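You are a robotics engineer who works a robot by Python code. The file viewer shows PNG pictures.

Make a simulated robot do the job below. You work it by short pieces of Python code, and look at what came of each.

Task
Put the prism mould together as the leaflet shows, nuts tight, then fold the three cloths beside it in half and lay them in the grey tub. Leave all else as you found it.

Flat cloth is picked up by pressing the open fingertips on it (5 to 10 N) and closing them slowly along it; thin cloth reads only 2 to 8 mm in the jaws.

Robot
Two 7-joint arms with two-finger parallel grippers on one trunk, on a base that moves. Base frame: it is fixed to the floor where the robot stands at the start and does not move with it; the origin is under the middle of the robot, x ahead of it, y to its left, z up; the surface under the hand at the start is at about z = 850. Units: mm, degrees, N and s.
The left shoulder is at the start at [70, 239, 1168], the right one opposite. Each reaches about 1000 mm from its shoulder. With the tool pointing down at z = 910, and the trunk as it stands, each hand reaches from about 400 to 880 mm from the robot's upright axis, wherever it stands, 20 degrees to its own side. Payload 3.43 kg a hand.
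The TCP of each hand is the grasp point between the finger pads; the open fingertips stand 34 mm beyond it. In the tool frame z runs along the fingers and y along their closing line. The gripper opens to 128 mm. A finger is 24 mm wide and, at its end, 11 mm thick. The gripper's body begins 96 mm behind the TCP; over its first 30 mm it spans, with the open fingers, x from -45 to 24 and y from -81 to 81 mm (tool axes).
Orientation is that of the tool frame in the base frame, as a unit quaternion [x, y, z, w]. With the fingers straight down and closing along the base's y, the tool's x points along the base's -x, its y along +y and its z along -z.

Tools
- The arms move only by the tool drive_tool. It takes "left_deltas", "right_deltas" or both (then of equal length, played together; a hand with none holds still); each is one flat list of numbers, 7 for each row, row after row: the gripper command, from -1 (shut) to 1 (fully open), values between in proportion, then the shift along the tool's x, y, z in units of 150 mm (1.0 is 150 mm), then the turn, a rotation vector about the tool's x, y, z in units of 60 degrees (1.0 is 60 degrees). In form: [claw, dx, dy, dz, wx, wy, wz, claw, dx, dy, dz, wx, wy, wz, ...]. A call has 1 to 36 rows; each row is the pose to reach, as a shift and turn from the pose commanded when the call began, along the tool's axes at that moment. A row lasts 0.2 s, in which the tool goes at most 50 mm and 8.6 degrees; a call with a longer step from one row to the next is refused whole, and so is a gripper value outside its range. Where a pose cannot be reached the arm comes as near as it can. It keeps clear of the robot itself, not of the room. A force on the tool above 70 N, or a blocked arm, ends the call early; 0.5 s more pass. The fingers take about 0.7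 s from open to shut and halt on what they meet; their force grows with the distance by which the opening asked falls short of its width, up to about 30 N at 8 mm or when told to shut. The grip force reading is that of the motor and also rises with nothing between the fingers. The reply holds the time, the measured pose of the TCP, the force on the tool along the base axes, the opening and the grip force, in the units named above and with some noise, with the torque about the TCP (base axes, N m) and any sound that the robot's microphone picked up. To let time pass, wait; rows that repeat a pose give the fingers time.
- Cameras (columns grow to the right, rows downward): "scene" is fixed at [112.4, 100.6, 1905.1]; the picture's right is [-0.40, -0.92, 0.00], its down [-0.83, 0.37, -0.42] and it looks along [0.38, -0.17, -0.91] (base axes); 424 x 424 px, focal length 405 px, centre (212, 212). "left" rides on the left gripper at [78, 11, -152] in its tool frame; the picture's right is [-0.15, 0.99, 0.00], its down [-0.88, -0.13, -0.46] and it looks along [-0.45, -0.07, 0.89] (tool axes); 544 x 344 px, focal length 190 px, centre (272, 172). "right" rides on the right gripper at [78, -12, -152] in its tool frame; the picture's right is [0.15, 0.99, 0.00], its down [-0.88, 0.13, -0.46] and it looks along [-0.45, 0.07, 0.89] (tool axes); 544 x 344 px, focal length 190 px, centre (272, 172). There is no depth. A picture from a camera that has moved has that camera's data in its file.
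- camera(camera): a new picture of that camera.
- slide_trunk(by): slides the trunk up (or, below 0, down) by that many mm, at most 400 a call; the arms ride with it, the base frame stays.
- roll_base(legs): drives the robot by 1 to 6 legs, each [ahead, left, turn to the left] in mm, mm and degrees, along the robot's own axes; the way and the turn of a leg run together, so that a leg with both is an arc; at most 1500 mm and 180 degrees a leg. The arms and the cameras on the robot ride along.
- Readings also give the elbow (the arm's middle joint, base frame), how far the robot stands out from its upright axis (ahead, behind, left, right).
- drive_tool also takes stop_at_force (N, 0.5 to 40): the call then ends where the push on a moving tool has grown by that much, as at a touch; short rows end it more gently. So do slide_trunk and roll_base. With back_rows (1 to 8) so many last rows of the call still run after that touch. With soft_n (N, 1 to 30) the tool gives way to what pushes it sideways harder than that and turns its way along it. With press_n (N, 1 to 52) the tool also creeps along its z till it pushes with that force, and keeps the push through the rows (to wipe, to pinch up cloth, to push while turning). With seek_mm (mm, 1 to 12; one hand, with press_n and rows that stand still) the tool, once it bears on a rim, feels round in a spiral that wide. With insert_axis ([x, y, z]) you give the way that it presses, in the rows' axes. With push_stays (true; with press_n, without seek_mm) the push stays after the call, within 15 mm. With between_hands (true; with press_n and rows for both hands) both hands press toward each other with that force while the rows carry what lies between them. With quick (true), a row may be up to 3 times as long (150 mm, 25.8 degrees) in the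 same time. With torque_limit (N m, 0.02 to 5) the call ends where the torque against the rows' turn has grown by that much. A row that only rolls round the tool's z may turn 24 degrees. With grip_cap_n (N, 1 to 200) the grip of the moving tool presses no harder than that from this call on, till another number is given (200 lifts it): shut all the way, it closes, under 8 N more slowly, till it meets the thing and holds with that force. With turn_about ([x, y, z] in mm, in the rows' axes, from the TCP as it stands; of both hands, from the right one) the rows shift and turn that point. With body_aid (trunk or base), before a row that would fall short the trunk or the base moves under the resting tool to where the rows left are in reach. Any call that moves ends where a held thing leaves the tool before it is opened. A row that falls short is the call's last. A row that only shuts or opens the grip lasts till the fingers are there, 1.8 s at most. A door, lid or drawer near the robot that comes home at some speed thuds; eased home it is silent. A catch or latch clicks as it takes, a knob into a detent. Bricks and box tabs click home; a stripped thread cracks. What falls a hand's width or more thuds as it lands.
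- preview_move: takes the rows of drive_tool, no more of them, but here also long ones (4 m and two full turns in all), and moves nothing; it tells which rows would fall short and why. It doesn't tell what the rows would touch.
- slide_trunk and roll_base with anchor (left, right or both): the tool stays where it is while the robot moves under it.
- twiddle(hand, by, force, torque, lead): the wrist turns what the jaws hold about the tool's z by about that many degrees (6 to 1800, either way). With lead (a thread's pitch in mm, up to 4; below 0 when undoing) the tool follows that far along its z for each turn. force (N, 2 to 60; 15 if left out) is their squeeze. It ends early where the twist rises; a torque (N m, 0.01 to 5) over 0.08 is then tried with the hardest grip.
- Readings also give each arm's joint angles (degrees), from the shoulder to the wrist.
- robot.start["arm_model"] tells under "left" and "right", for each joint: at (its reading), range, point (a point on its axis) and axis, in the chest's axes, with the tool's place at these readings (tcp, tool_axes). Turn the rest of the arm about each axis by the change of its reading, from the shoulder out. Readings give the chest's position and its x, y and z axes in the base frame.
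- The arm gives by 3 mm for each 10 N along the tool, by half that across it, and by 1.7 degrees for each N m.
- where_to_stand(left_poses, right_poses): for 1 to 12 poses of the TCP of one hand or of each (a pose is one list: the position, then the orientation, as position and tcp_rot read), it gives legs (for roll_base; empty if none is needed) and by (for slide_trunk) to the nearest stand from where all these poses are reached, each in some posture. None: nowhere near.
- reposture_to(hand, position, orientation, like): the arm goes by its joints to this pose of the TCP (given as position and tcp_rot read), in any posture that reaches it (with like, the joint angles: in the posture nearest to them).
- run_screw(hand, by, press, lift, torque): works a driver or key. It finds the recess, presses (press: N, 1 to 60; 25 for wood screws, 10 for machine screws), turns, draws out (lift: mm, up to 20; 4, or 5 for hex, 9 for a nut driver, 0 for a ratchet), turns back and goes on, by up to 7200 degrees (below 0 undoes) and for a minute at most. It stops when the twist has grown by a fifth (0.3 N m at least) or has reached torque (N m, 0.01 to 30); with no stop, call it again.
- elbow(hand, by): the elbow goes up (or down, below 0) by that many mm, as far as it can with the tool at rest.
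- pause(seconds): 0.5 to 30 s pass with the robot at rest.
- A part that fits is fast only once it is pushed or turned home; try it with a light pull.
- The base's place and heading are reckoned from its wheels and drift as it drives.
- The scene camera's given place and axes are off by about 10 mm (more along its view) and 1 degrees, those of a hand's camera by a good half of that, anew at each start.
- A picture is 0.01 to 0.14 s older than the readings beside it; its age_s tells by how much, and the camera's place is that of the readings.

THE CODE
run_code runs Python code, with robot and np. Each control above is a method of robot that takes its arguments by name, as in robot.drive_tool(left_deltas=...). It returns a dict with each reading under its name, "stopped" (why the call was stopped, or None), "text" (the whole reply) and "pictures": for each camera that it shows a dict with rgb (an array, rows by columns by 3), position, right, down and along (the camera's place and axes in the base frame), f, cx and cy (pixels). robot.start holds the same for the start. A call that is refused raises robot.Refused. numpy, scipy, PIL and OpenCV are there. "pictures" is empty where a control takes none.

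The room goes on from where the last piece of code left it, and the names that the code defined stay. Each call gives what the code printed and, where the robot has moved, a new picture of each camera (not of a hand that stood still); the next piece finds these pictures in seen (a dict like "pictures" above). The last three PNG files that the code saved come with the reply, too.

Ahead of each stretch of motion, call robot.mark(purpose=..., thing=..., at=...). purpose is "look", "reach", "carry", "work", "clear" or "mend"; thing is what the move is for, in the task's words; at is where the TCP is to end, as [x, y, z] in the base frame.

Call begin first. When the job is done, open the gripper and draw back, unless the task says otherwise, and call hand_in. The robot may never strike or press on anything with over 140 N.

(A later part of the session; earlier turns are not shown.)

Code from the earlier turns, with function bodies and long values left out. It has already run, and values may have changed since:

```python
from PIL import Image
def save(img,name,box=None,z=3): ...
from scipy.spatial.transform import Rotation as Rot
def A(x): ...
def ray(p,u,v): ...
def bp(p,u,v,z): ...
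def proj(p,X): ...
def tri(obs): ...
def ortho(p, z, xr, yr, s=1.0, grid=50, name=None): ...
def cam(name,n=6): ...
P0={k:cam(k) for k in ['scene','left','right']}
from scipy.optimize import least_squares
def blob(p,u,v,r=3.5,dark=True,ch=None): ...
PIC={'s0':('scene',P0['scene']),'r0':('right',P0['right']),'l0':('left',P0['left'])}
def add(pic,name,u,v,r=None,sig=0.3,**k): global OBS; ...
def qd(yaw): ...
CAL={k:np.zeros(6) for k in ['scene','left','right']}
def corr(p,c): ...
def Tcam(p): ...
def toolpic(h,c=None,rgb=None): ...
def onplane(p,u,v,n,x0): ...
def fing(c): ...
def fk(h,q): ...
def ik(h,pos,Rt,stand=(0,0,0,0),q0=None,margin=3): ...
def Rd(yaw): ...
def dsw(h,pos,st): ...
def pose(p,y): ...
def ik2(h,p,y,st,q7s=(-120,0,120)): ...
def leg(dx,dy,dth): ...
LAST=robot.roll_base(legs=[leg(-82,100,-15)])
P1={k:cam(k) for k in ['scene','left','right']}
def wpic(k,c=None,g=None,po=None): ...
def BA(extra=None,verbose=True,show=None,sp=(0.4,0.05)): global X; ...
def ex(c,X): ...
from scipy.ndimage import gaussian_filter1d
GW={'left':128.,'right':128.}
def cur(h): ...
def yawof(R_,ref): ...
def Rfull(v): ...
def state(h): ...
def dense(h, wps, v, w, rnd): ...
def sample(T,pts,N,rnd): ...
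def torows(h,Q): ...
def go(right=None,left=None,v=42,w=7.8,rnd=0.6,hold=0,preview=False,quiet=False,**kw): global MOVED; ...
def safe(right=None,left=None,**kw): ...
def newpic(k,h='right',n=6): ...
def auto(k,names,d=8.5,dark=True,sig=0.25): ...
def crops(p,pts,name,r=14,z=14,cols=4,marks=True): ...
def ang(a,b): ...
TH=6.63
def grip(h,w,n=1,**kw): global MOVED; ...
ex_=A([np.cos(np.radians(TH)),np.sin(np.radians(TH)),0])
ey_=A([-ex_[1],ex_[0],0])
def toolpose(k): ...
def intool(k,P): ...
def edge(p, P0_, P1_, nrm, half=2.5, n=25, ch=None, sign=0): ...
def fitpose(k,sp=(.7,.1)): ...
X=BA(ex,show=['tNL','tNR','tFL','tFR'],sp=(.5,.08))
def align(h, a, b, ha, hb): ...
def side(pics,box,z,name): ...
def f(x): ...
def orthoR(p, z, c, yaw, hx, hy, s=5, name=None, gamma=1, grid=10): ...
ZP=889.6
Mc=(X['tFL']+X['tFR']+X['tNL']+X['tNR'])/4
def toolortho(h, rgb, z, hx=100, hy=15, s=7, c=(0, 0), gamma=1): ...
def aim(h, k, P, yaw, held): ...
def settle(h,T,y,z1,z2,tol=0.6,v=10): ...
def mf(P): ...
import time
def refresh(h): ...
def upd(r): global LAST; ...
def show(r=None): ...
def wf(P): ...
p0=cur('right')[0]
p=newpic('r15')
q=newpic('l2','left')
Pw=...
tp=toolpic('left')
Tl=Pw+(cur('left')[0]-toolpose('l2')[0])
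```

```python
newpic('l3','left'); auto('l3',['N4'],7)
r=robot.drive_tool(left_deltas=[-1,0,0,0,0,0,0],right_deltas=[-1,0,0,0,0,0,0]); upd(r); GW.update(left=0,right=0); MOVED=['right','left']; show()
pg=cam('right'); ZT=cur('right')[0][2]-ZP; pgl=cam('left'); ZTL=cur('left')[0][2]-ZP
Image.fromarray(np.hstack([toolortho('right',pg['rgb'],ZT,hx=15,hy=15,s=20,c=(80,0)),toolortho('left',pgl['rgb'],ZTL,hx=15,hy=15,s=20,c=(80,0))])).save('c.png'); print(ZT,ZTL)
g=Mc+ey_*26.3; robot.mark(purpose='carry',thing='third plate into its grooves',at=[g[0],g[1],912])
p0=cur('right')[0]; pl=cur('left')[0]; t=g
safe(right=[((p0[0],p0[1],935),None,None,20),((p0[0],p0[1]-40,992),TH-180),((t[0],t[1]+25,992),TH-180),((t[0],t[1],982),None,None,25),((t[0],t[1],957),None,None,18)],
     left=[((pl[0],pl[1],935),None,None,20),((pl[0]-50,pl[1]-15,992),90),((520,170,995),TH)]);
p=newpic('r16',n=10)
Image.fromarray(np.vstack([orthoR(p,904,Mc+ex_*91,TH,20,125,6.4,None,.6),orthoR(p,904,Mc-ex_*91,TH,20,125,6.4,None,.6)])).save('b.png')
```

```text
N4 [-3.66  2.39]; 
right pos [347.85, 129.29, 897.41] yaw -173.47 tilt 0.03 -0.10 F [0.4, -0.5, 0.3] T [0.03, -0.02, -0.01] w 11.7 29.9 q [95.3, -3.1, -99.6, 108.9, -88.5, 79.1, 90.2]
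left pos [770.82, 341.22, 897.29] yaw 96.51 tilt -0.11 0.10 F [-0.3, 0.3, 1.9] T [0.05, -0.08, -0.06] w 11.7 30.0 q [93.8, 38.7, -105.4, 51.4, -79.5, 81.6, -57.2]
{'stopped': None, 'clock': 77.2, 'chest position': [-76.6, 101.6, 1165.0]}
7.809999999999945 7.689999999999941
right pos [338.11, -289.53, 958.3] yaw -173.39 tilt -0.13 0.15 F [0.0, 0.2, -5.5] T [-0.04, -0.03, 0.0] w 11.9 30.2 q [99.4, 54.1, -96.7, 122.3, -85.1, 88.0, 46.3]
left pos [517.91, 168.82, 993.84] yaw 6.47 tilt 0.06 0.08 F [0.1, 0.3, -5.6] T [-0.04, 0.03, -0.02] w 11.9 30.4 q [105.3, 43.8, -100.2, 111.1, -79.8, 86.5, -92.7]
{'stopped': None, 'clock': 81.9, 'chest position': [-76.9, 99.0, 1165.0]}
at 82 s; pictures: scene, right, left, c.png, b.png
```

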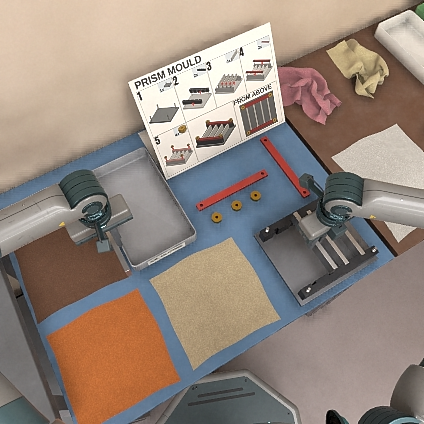

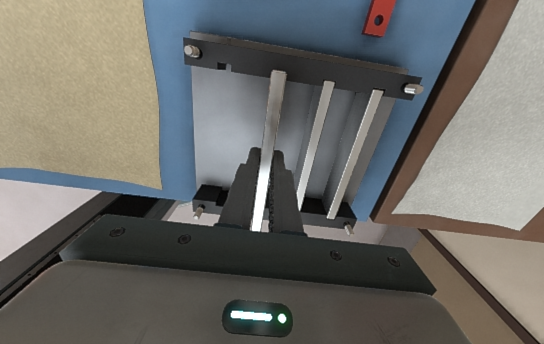

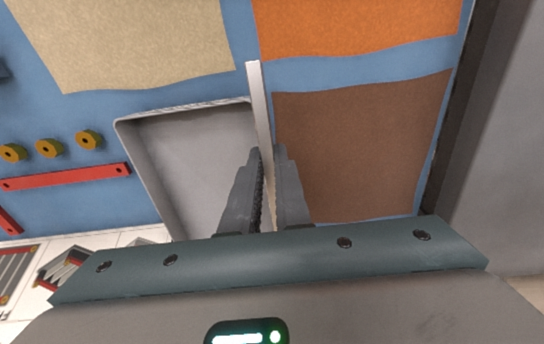

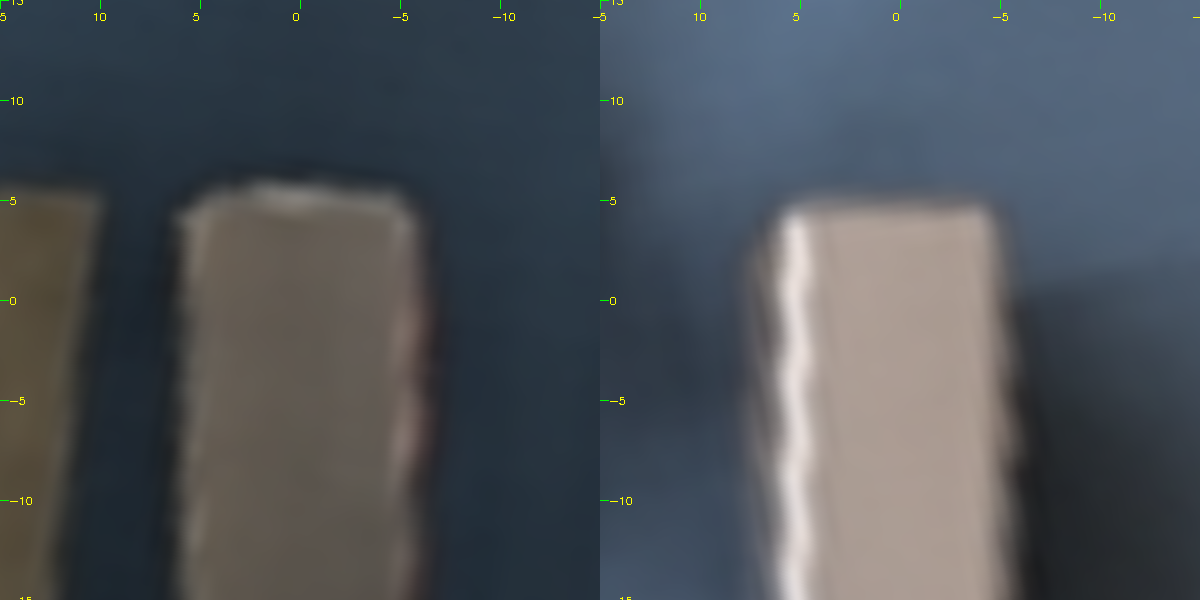

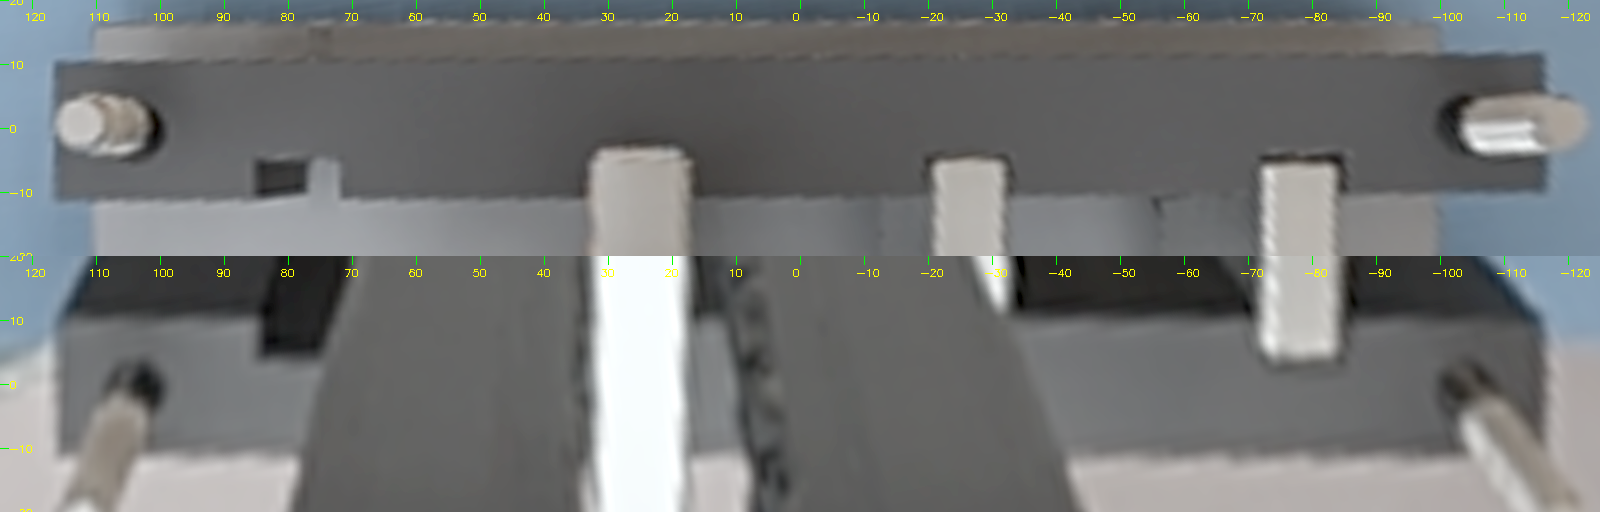

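```python
y=TH-180
T=aim('right','r16',Mc+ex_*0.05+ey_*26.2,y,(0.1,0,47.8)); print(T)
go(right=[((T[0],T[1],953.7),y,None,1.8)],rnd=0)
s=state('right'); print(s[:2]-T[:2])
if np.linalg.norm(s[:2]-T[:2])<0.9:
    go(right=[((T[0],T[1],952),y,None,1.5),((T[0],T[1],946),None,None,2.5),((T[0],T[1],908),None,None,5)],rnd=0,stop_at_force=9);
```

```text
[ 336.82375637 -289.93599248  975.49773642]
right pos [336.92, -290.3, 953.89] yaw -173.39 tilt -0.11 0.14 F [-0.6, -0.7, -5.9] T [0.14, -0.11, 0.01] w 11.9 30.3 q [99.0, 54.3, -96.9, 122.5, -85.7, 87.7, 46.4]
{'stopped': None, 'clock': 82.9, 'chest position': [-76.9, 99.0, 1165.0]}
[ 0.09624363 -0.36400752]
right pos [337.15, -290.59, 913.39] yaw -173.38 tilt 0.42 -0.01 F [-0.7, 0.8, -4.6] T [-0.1, -0.15, 0.03] w 11.9 29.7 q [96.2, 54.4, -99.8, 122.5, -89.6, 83.7, 46.3]
{'stopped': "stopped in row 12 (right hand): the force on the tool changed by as much as was asked; the commanded pose now lies on the row's line, as far along as the tool got", 'clock': 86.1, 'chest position': [-76.9, 99.0, 1162.4]}
at 86 s; pictures: scene, right
```

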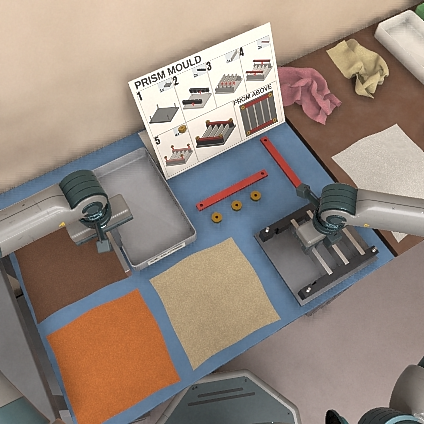

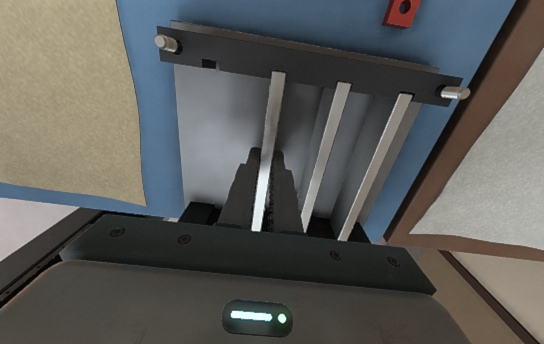

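```python
ST=(-83,101,-14.7,-3)
def chain(h,p,y,q0=None):
    q,e,el=ik(h,p,Rd(y),ST,q0 if q0 is not None else LAST[h+'_joint angles'],margin=1)
    t,R_,pts=fk(h,q); Rb=Rot.from_euler('z',ST[2],degrees=True).as_matrix()
    W=lambda v: Rb@(v+A([6,0,1165+ST[3]]))+A([ST[0],ST[1],0])
    return [W(pts[1]),W(pts[3]),W(pts[5]),W(t)],q,e
def gap(a,b):
    f=lambda c:np.vstack([np.linspace(c[i],c[i+1],30) for i in range(3)])
    return np.linalg.norm(f(a)[:,None]-f(b)[None],axis=2).min()
cl,q,e=chain('left',(331,-238,958),TH); print(np.round(cl),np.round(q),e)
for pp in[(601,-361,930),(560,-430,980),(520,-480,980),(480,-520,980)]:
    cr,q,e=chain('right',pp,-173.5); print(pp,np.round(cr[1]),round(gap(cl,cr)),np.round(q),round(e))
print(LAST['right_elbow'],LAST['left_elbow'])
```

```text
[[  47.  315. 1163.]
 [ 405.   89. 1235.]
 [ 331. -238. 1194.]
 [ 331. -238.  958.]] [101. -13. -97.  82. -78.  82. -65.] 0.0019222006088641327
(601, -361, 930) [ 266. -409. 1179.] 160 [ 93.  27. -97.  56. -85.  87.   7.] 0
(560, -430, 980) [ 223. -455. 1205.] 209 [ 97.  35. -96.  60. -84.  91.   3.] 0
(520, -480, 980) [ 182. -490. 1205.] 248 [ 98.  42. -97.  65. -84.  91.   1.] 0
(480, -520, 980) [ 142. -517. 1204.] 281 [ 98.  49. -97.  69. -85.  91.  -1.] 0
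[106.0, -537.0, 1187.0] [426.0, 497.0, 1246.0]
at 86 s; pictures: none, as the robot has not moved
```

```python
newpic('l4','left'); auto('l4',['N1','N2','N3'],7); auto('l4',['S1a','S1b'])
p0=cur('right')[0]
robot.mark(purpose='clear',thing='third plate',at=[p0[0],p0[1],975])
grip('right',26)
g=Mc+ey_*78.4; robot.mark(purpose='carry',thing='fourth plate into its grooves',at=[g[0],g[1],912])
safe(right=[((p0[0],p0[1],975),None,None,28),((550,-445,980),-173.5,36),((550,-445,980.3),None,None,0.05)],
     left=[((517,165,994),None,None,2),((g[0]+10,g[1]+60,992),TH),((g[0],g[1],985),None,None,25),((g[0],g[1],960),None,None,18)]);
q=newpic('l5','left',10)
crops(q,{n:X[n] for n in ['tFR','tFL','tNR','tNL']},'a.png')
```

```text
N1 [0.15 0.17]; N2 [0.04 0.15]; N3 [0.   0.16]; 
S1a [0.01 0.32]; S1b [ 0.11 -0.02]; 
right pos [336.41, -289.87, 913.49] yaw -173.36 tilt 0.21 -0.45 F [-0.3, 0.5, 0.1] T [-0.08, -0.03, -0.02] w 25.7 0.1 q [96.1, 54.6, -99.8, 122.9, -90.2, 83.6, 46.7]
{'stopped': None, 'clock': 86.8, 'chest position': [-77.3, 99.4, 1162.7]}
right pos [550.87, -444.09, 979.33] yaw -173.36 tilt 0.02 0.21 F [-0.5, 0.2, 0.4] T [-0.05, -0.08, -0.01] w 36.0 0.1 q [98.1, 37.2, -97.1, 62.2, -83.6, 91.1, 3.2]
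left pos [331.61, -238.37, 959.14] yaw 6.47 tilt 0.10 0.08 F [-0.2, 0.7, -5.6] T [-0.13, -0.03, 0.0] w 11.9 30.2 q [101.3, -12.5, -97.2, 83.5, -78.1, 81.8, -64.3]
{'stopped': None, 'clock': 91.7, 'chest position': [-77.1, 96.8, 1162.6]}
at 92 s; pictures: scene, right, left, a.png
```

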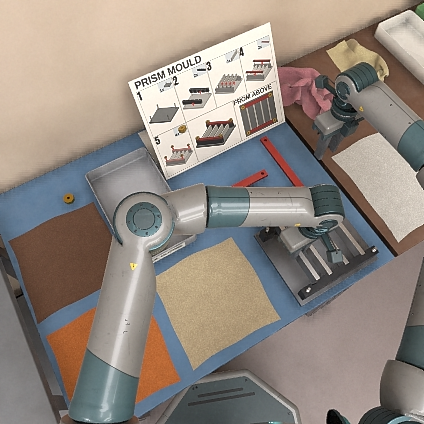

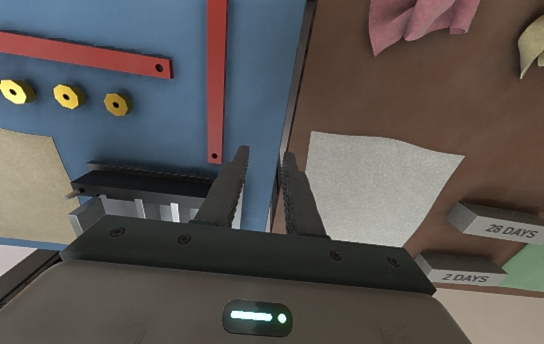

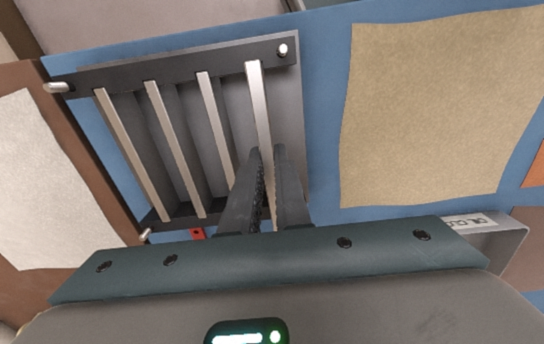

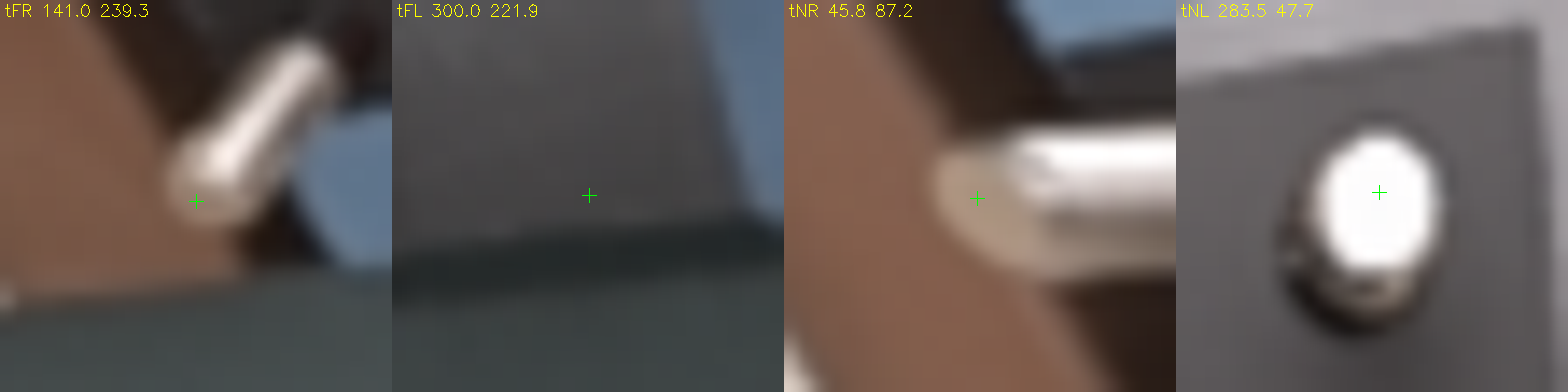

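```python
add('l5','tNL',283.45,48.35,sig=.2);add('l5','tNR',46,87.7,sig=.5);add('l5','tFR',141.5,239.1,sig=.5)
t0=time.time(); X=BA(ex,show=['tNL','tNR','tFL','tFR','N4','N1','N2','N3','S1a','S1b','S2n','S2f'],sp=(.5,.08)); print(time.time()-t0,np.round(fing(CAL),1))
Mc=(X['tFL']+X['tFR']+X['tNL']+X['tNR'])/4; print(Mc,ang('tNR','tNL'))
q=wpic('l5')
Image.fromarray(np.vstack([orthoR(q,904,Mc+ex_*91,TH,20,125,6.4,None,.6),orthoR(q,904,Mc-ex_*91,TH,20,125,6.4,None,.6)])).save('b.png')
Image.fromarray(np.hstack([toolortho('left',im,ZTL,hx=15,hy=15,s=20,c=(80,0)) for im in(pgl['rgb'],q['rgb'])])).save('c.png')
Image.fromarray(np.hstack([toolortho('left',im,ZTL) for im in(pgl['rgb'],q['rgb'])])).save('a.png')
```

```text
scene [ 9.61  0.44 14.07 -0.12  0.06 -0.22]
left [ 0.52  0.28  3.44 -0.17  0.37 -0.34]
right [ 7.45 -1.36 -5.48 -0.16 -0.19 -0.02]
{'g0': [0.27, 0.8, 0.2]} {'l3': [0.25, 0.01, -0.02, 0.0, 0.02, 0.01], 'l4': [0.05, 0.09, 0.06, -0.01, 0.02, 0.0], 'l5': [-0.01, -0.13, 0.09, -0.0, 0.01, 0.01]}
N1 [ 523.8 -107.   867.5] r0(0.0,0.0) l0(-0.0,-0.1) s0(0.2,0.1) l1(-0.1,-0.0) s1(0.2,0.1) r2(0.0,-0.0) r3(0.1,-0.0) r4(-0.0,-0.0) r6(0.0,0.0) l4(-0.0,-0.0)
N2 [ 535.4 -173.2  867.5] r0(0.0,-0.1) l0(0.0,0.1) s0(0.1,0.0) r1(0.0,-0.0) l1(0.0,0.1) s1(0.1,0.0) r2(-0.1,0.0) r4(-0.0,0.0) r5(-0.1,-0.0) r6(-0.0,-0.1) r7(-0.1,0.1) r8(-0.0,0.1) r9(-0.1,-0.0) r10(-0.0,-0.0) l4(0.0,0.0)
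N3 [ 542.  -235.9  867.5] r0(0.1,-0.0) l0(-0.1,-0.1) s0(0.2,0.0) r1(0.1,-0.0) l1(-0.1,0.0) s1(0.2,0.0) r4(-0.0,0.0) r5(-0.0,0.0) r6(-0.0,-0.1) r7(-0.0,-0.0) r8(-0.0,0.0) r9(-0.0,0.1) r10(-0.1,-0.1) l4(-0.0,0.0)
N4 [746.1 254.3 867.5] r0(-0.0,0.1) l0(0.2,0.2) s0(-0.2,-0.2) r1(-0.0,0.1) l2(0.0,-0.0) l3(0.0,0.0)
S1a [ 601.4 -288.3  859.5] r0(0.0,-0.4) l0(-0.0,-0.1) l1(0.0,-0.1) s1(0.1,0.2) r4(0.1,0.1) r5(0.1,-0.1) r6(0.3,0.2) r7(-0.2,0.0) r8(0.1,-0.1) r9(0.3,-0.1) r10(-0.0,0.0) l4(-0.0,-0.1)
S1b [577.8 -83.5 859.5] l0(-0.0,-0.0) s0(0.0,0.1) s1(0.0,0.1) r2(0.0,-0.1) r3(-0.0,0.0) r6(0.0,-0.0) l4(0.0,0.1)
S2f [ 703.  -348.7  859.4] r0(-0.0,-0.0) l0(-0.0,-0.1) s1(-0.1,0.1) r4(0.1,0.0) r5(0.0,0.1) r7(0.1,-0.0) r8(0.0,-0.0) r9(-0.1,0.1) r10(0.1,0.0) r13(-0.0,-0.0)
S2n [ 498.2 -371.9  859.5] r0(-0.0,0.0) s0(0.1,0.0) r1(-0.0,-0.0) l1(-0.1,0.0) s1(0.2,0.0) r4(-0.0,-0.1) r5(0.0,-0.1) r7(-0.0,-0.0) r8(-0.1,0.0) r9(0.0,-0.0) r10(0.0,-0.0) r11(-0.1,-0.0)
tFL [ 418.4 -202.8  927.4] r0(0.1,-0.1) s0(-0.2,0.1) r1(0.0,-0.1) l1(0.0,0.1) r2(0.1,-0.1) r4(-0.0,0.0) r7(0.1,-0.1) r11(-0.0,0.0)
tFR [ 442.1 -407.5  927.3] r0(-0.5,0.4) s0(0.1,-0.4) r1(-0.3,0.5) r4(0.4,-0.3) r7(0.0,0.1) r11(0.1,0.1) l5(-0.1,0.1)
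tNL [ 237.6 -223.8  927.4] s0(-0.0,-0.0) r1(0.1,0.0) r2(-0.0,0.0) r4(-0.0,-0.0) r7(0.1,-0.2) r11(0.1,-0.1) l5(-0.0,-0.0)
tNR [ 261.3 -428.5  927.4] s0(-0.4,0.1) r1(0.0,0.3) r7(0.0,-0.0) r11(-0.1,-0.1) l5(0.2,-0.1)
5.6498260498046875 [ 0.4  1.4 -1.2  2.3  0.2  0.5  0.4  0.1 -0.6 -0.  -1.4 -0.7 -0.8  1.4]
[ 339.84589308 -315.66497517  927.37847936] 6.61659467477375
at 92 s; pictures: b.png, c.png, a.png
```

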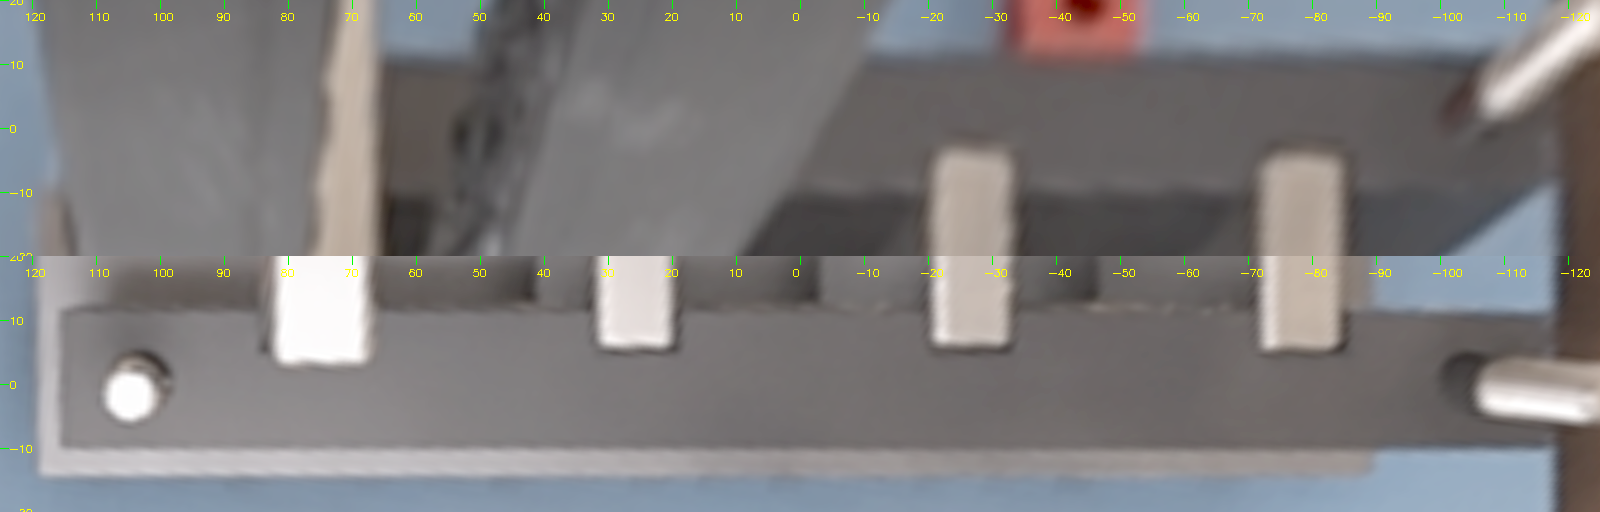

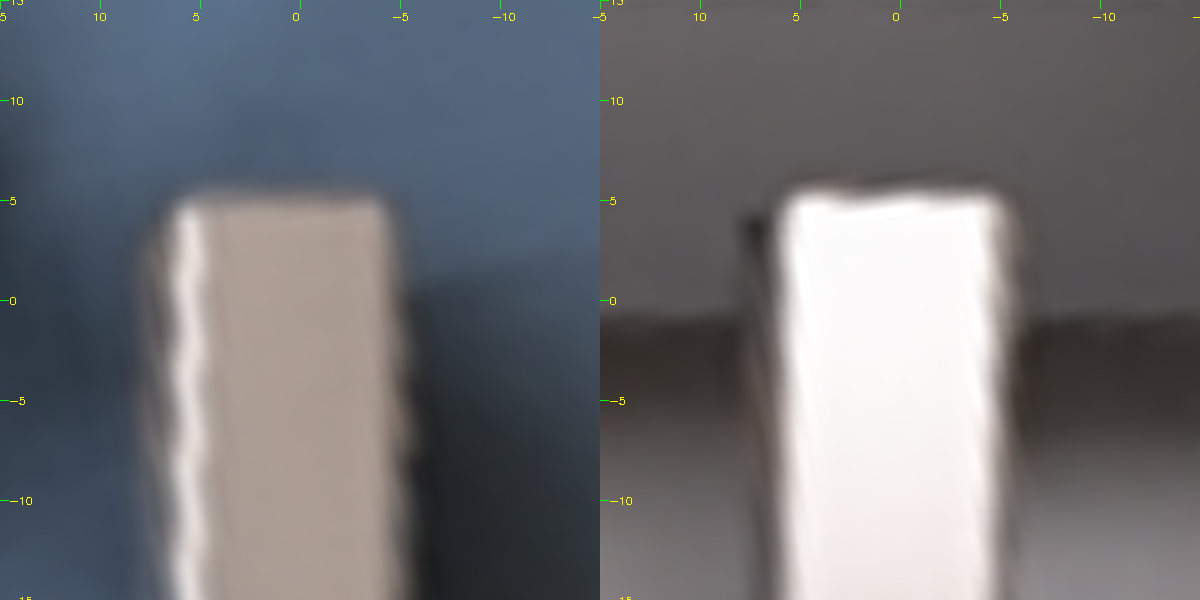

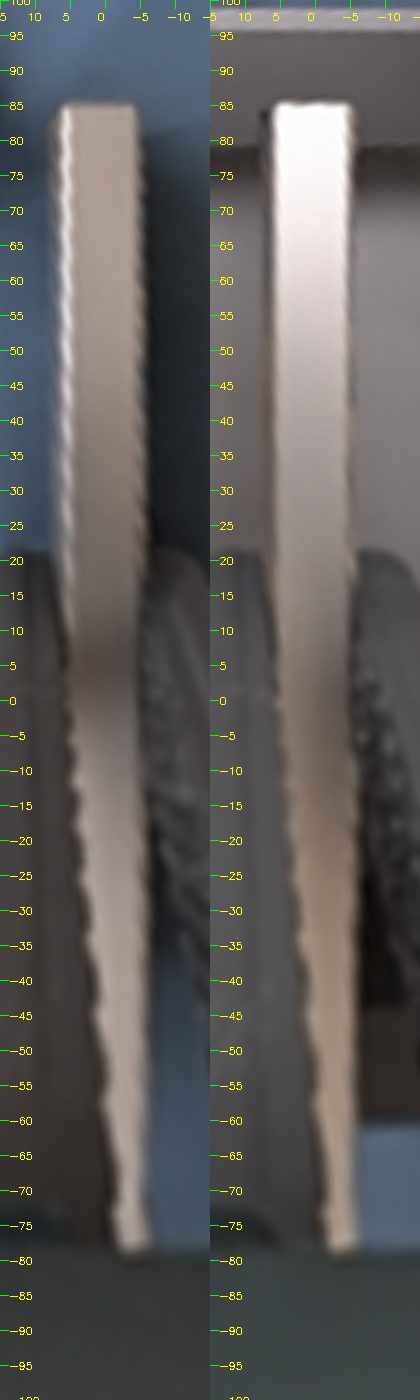

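```python
y=TH+0.25
T=aim('left','l5',Mc+ex_*0.45+ey_*77.95,y,(-0.1,-0.1,47.7)); print(T)
go(left=[((T[0],T[1],954),y,None,1.8)],rnd=0)
s=state('left'); print(s[:2]-T[:2])
if np.linalg.norm(s[:2]-T[:2])<0.9:
    go(left=[((T[0],T[1],952),y,None,1.5),((T[0],T[1],946),None,None,2.5),((T[0],T[1],908),None,None,5)],rnd=0,stop_at_force=9);
```

```text
[ 331.25127328 -238.11793157  975.22065192]
left pos [331.58, -238.12, 954.95] yaw 6.97 tilt 0.20 0.14 F [0.0, 0.4, -6.1] T [-0.06, 0.0, 0.0] w 11.9 30.5 q [101.0, -12.5, -97.5, 83.5, -78.3, 81.6, -63.8]
{'stopped': None, 'clock': 92.7, 'chest position': [-77.1, 96.7, 1162.6]}
[ 0.32872672 -0.00206843]
left pos [331.07, -238.32, 913.24] yaw 6.85 tilt -0.30 -0.05 F [-1.2, -0.3, -4.8] T [-0.03, -0.01, 0.0] w 11.9 30.5 q [97.7, -12.7, -100.3, 84.1, -81.7, 78.6, -62.9]
{'stopped': "stopped in row 12 (left hand): the force on the tool changed by as much as was asked; the commanded pose now lies on the row's line, as far along as the tool got", 'clock': 95.9, 'chest position': [-77.3, 96.7, 1162.5]}
at 96 s; pictures: scene, left
```

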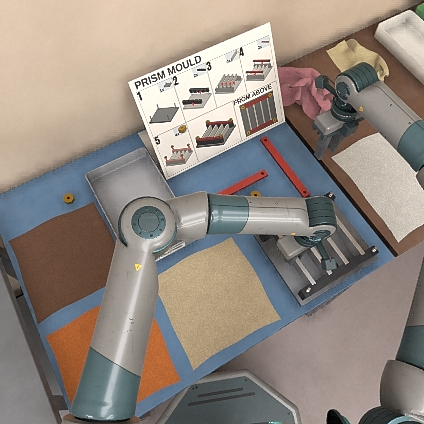

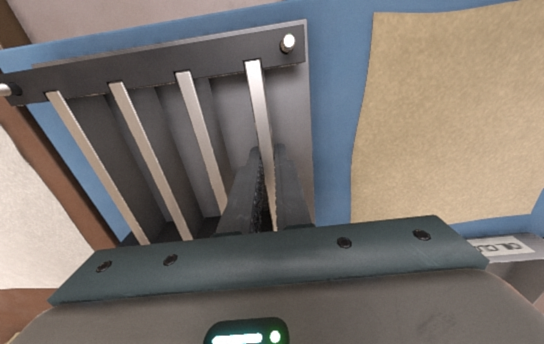

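```python
def nutfit(k,n,z=None):
    from scipy.ndimage import map_coordinates
    p=wpic(k); c=X[n].copy()
    rgb=p['rgb'].astype(float); g=rgb[...,0]-rgb[...,2]
    th=np.radians(np.arange(0,360,3)); rr=np.arange(9,19,.05); R_=[]
    for t in th:
        uv=proj(p,c+rr[:,None]*A([np.cos(t),np.sin(t),0])); pr=map_coordinates(g,[uv[:,1]-.5,uv[:,0]-.5],order=3)
        R_.append(rr[np.argmin(gaussian_filter1d(pr,6,order=1,mode='nearest'))])
    R_=A(R_); pts=np.stack([R_*np.cos(th),R_*np.sin(th)],1)
    def f(x):
        d=pts-x[:2]; a=np.radians(x[2]+45*np.arange(8)); return (d@np.stack([np.cos(a),np.sin(a)])).max(1)-x[3]
    s=min((least_squares(f,[0,0,a0,13],loss='soft_l1',f_scale=.2) for a0 in(0,11,22,33)),key=lambda s:s.cost)
    return np.round([s.x[0],s.x[1],s.x[2]%45,2*s.x[3]],1)
for n,ks in{'N1':['r2','r3','r6'],'N2':['r2','r3','r6','r10'],'N3':['r6','r7','r10'],'N4':['l2','l3']}.items(): print(n,[nutfit(k,n).tolist() for k in ks])
Image.fromarray(np.hstack([orthoR(wpic(k),867.5,X[n],0,20,20,9) for n,k in[('N1','r3'),('N2','r3'),('N3','r10'),('N4','l3')]])).save('a.png')
print(ang('S1a','S1b'),np.degrees(np.arctan2(*(X['S2f']-X['S2n'])[1::-1])))
```

```text
N1 [[-0.1, -0.1, 15.7, 28.0], [-0.2, -0.1, 16.1, 27.9], [0.3, -0.1, 16.0, 29.3]]
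N2 [[-0.1, 0.2, 42.3, 28.1], [-0.2, 0.0, 41.5, 28.1], [0.3, 0.2, 41.6, 28.1], [-0.0, -0.3, 43.6, 28.3]]
N3 [[0.2, 0.3, 17.5, 28.2], [-0.5, -0.5, 18.4, 28.1], [0.1, -0.2, 17.7, 28.7]]
N4 [[0.1, 0.1, 41.8, 28.0], [0.1, 0.1, 42.0, 28.1]]
6.5656099151961245 6.460341461468337
at 96 s; pictures: a.png
```

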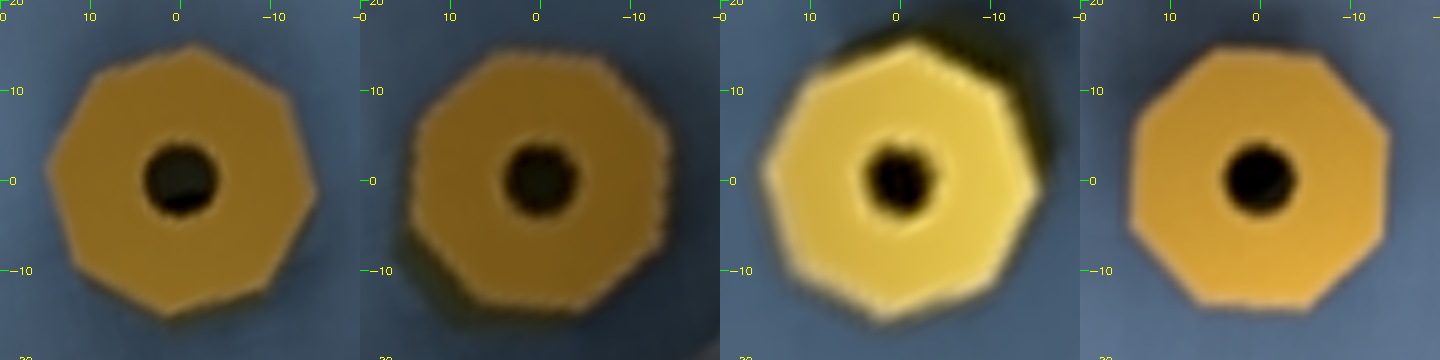

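```python
p0=cur('left')[0]
robot.mark(purpose='clear',thing='fourth plate',at=[p0[0],p0[1],975])
grip('left',26)
S2c=(X['S2f']+X['S2n'])/2; N4=X['N4']
robot.mark(purpose='reach',thing='first red strap (the left hand goes to the far nut)',at=[S2c[0],S2c[1],885])
pr=cur('right')[0]
safe(left=[((p0[0],p0[1],978),None,None,28),((700,205,985),42,42),((N4[0],N4[1],935),None,42,25)],
     right=[((pr[0]+4,pr[1]+6,979),None,None,1.2),((S2c[0],S2c[1],950),-173.54,36,14),((S2c[0],S2c[1],915),None,None,8)]);
p=newpic('r17'); auto('r17',['S2f','S1a']); fitpose('r17'); print(intool('r17',X['S2f']),intool('r17',X['S2n']))
q=newpic('l6','left'); auto('l6',['N4'],7); fitpose('l6'); print(intool('l6',X['N4']))
```

```text
left pos [331.46, -238.24, 913.38] yaw 6.85 tilt -0.27 -0.01 F [0.0, 0.3, 0.7] T [-0.04, 0.02, 0.0] w 25.7 0.2 q [97.6, -12.7, -100.3, 83.9, -81.6, 78.7, -63.1]
{'stopped': None, 'clock': 96.5, 'chest position': [-77.6, 97.1, 1162.7]}
right pos [600.75, -360.95, 914.66] yaw -173.37 tilt -0.05 0.21 F [0.1, -0.2, 0.8] T [0.03, 0.03, 0.02] w 36.0 0.0 q [92.3, 27.3, -97.2, 56.9, -85.2, 86.0, 7.9]
left pos [745.23, 255.38, 936.7] yaw 42.09 tilt -0.18 -0.15 F [-0.4, 0.4, 0.6] T [-0.08, -0.07, 0.0] w 40.9 0.0 q [96.8, 36.2, -102.6, 61.0, -81.2, 84.8, -99.2]
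{'stopped': None, 'clock': 101.8, 'chest position': [-76.3, 99.5, 1163.3]}
S2f [-0.02  0.38]; S1a [0.26 0.22]; 
pose corr [-0.04 -0.11 -0.29  0.01 -0.02  0.02] res [ 0.3 -0.  -0.4 -0. ]
[102.92741547  -0.25053169  55.03376473] [-103.1836283    -0.78178431   55.73768886]
N4 [-0.02 -0.8 ]; 
pose corr [ 0.02  0.68  0.07 -0.04  0.   -0.  ] res [0.  0.3]
[ 0.85947912 -1.02822608 69.55590103]
at 102 s; pictures: scene, right, left
```

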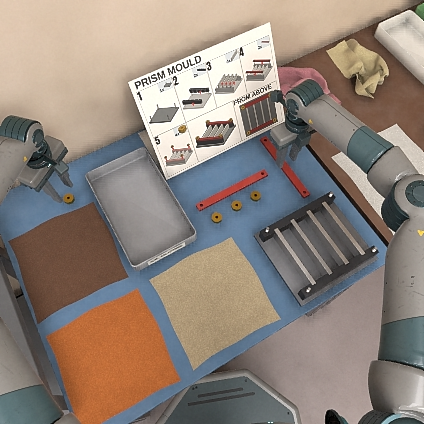

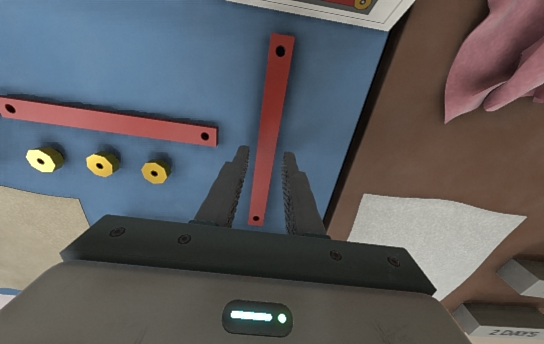

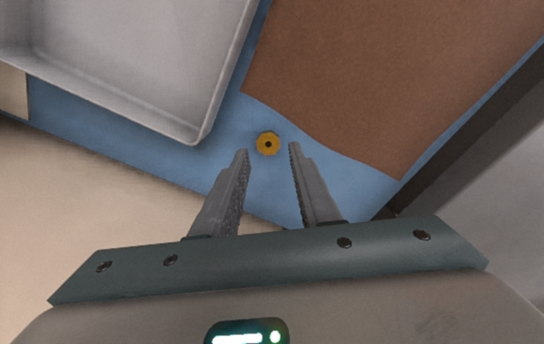

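```python
p0,R0=cur('right'); T=p0+R0@A([-0.1,-0.5,0])
go(right=[((T[0],T[1],892),-173.5,None,8),((T[0],T[1],885.5),None,None,4)],rnd=0,stop_at_force=5)
grip('right',0); pg=cam('right'); ZT=cur('right')[0][2]-859.5
u,v=blob(pg,*proj(toolpic('right'),(103,0,ZT)),8); hole=bp(toolpic('right'),u,v,ZT); print(u,v,hole)
Nc=(X['tNL']+X['tNR'])/2; Fc=(X['tFL']+X['tFR'])/2
robot.mark(purpose='carry',thing='first red strap onto the near studs',at=[Nc[0],Nc[1],940])
p0=cur('right')[0]; t=Nc
safe(right=[((p0[0],p0[1],930),None,None,22),((p0[0]-30,p0[1]+3,990),-165),((t[0]+40,t[1],990),TH-90),((t[0],t[1],985),None,None,22),((t[0],t[1],969),None,None,12)]);
p=newpic('r18',n=10); auto('r18',['N2','N3','S1a'],7.5)
crops(p,{**{n:X[n] for n in ['tNL','tFL','tFR']},'hole':(u,v)},'a.png')
```

```text
right pos [600.93, -360.01, 885.25] yaw -173.87 tilt -0.24 -0.07 F [-0.2, -0.1, 0.7] T [0.01, -0.02, 0.01] w 36.0 0.0 q [90.1, 27.3, -97.6, 57.1, -86.3, 83.5, 8.7]
{'stopped': None, 'clock': 103.5, 'chest position': [-76.1, 99.6, 1163.3]}
right pos [600.18, -360.49, 885.4] yaw -173.82 tilt 0.13 -0.09 F [-1.2, -0.3, 1.4] T [-0.08, 0.05, 0.0] w 21.4 29.9 q [90.0, 27.5, -97.4, 57.1, -86.1, 83.5, 8.5]
{'stopped': None, 'clock': 104.3, 'chest position': [-76.3, 99.6, 1163.3]}
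281.40823746559096 48.0680462074562 [102.54110629  -0.54452601  25.9       ]
right pos [249.93, -328.1, 967.9] yaw -83.36 tilt -0.19 0.04 F [-0.3, -0.1, -1.1] T [0.03, -0.05, 0.0] w 21.4 29.9 q [98.8, 67.6, -92.3, 134.0, -83.9, 91.9, -45.0]
{'stopped': None, 'clock': 109.0, 'chest position': [-77.8, 99.1, 1162.7]}
N2 [0.08 0.23]; N3 [0.09 0.2 ]; S1a [-0.1   0.04];
at 109 s; pictures: scene, right, a.png
```

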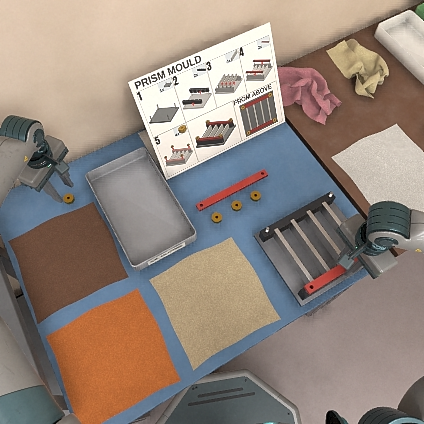

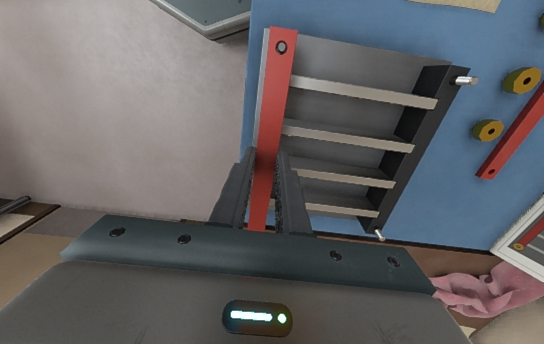

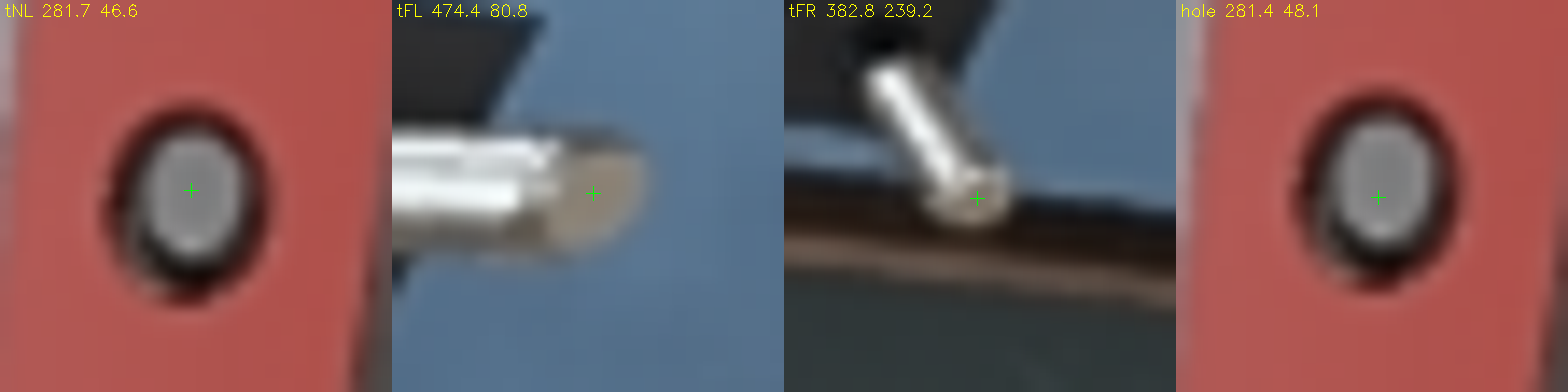

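```python
add('r18','tNL',281.85,46.9,sig=.2);add('r18','tFL',474.4,81.2,sig=.4); fitpose('r18')
tp=toolpic('right',rgb=PIC['r18'][1]['rgb'])
def strapline(tp,ZT):
    xs=np.r_[np.linspace(112,28,15),np.linspace(-45,-90,6)]; c=[]
    for x in xs:
        a=edge(tp,(x,-11,ZT),(x-2,-11,ZT),(0,1,0),n=3,ch=(1,-.5,-.5),sign=1).mean(); b=edge(tp,(x,11,ZT),(x-2,11,ZT),(0,1,0),n=3,ch=(1,-.5,-.5),sign=-1).mean(); c.append((a,b))
    c=A(c); print(np.round(c.T,2)); return np.polyfit(xs[:15],c[:15].mean(1),1)
ln=strapline(tp,ZT); print(ln)
hole=bp(tp,281.45,47.6,ZT); a,b=intool('r18',X['tNL']),intool('r18',X['tNR']); print(hole,a,b)
```

```text
pose corr [-0.14 -0.25 -0.12 -0.01 -0.   -0.01] res [-0.2 -0.  -0.3 -0.1  0.4  0.4 -0.  -0.   0.  -0.3]
[[-0.4  -0.33 -0.4  -0.3  -0.23 -0.18 -0.27 -0.27 -0.33 -0.17 -0.   -0.08
  -0.23 -0.15 -0.02  0.18  0.28  0.28  0.45  0.55  0.12]
 [-0.58 -0.52 -0.4  -0.32 -0.33 -0.33 -0.12 -0.07 -0.22 -0.17 -0.08 -0.15
  -0.12 -0.07 -0.03  0.17  0.33  0.32  0.43  0.38  0.82]]
[-0.00469246  0.09958333]
[102.85980273  -0.56504552  25.9       ] [1.04957073e+02 3.90832739e-02 4.01182162e+01] [-1.01153680e+02 -7.38118613e-02  4.08973839e+01]
at 109 s; pictures: none, as the robot has not moved
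```

```python
h1=A([hole[0],np.polyval(ln,103)-.05,ZT]); h2=A([hole[0]-206,np.polyval(ln,-103),ZT])
T,y=align('right',a,b,h1,h2)
go(right=[((T[0],T[1],965),y,None,1.5)],rnd=0)
s=state('right'); print(s[:2]-T[:2],s[3]-y)
if np.linalg.norm(s[:2]-T[:2])<0.9:
    go(right=[((T[0],T[1],963.5),y,None,1.5),((T[0],T[1],957),None,None,2.5),((T[0],T[1],938),None,None,4)],rnd=0,stop_at_force=6);
```

```text
shift [ 2.04 -0.09 14.61] turn -0.31 -> [ 249.6 -326.1  967.9] -83.67
right pos [250.21, -325.62, 965.32] yaw -83.33 tilt -0.21 0.03 F [0.6, -0.2, -1.1] T [0.04, 0.11, 0.0] w 21.4 30.0 q [98.5, 67.3, -92.4, 134.2, -84.3, 91.7, -44.5]
{'stopped': None, 'clock': 110.0, 'chest position': [-77.8, 99.1, 1162.7]}
[0.60679831 0.46196494] 0.342103600554438
right pos [250.05, -325.85, 944.66] yaw -83.82 tilt 0.49 0.14 F [0.3, 0.2, -0.1] T [-0.04, 0.06, 0.01] w 21.4 30.0 q [96.9, 67.8, -94.5, 134.2, -86.7, 89.1, -44.6]
{'stopped': "stopped in row 9 (right hand): the force on the tool changed by as much as was asked; the commanded pose now lies on the row's line, as far along as the tool got", 'clock': 112.5, 'chest position': [-77.7, 99.0, 1163.1]}
at 112 s; pictures: scene, right
```

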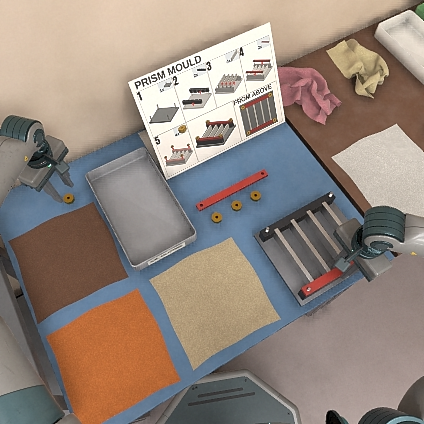

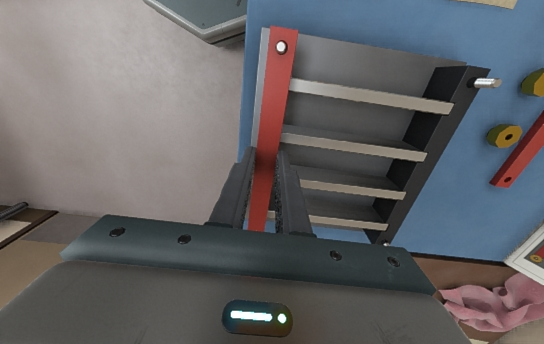

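```python
p=newpic('r19',n=10)
side([PIC['r18'][1]['rgb'],p['rgb']],(235,15,325,240),6,'a.png')
s=cam('scene',10); save(s['rgb'],'b.png',(280,220,400,320),11)
```

```text
at 112 s; pictures: a.png, b.png
```

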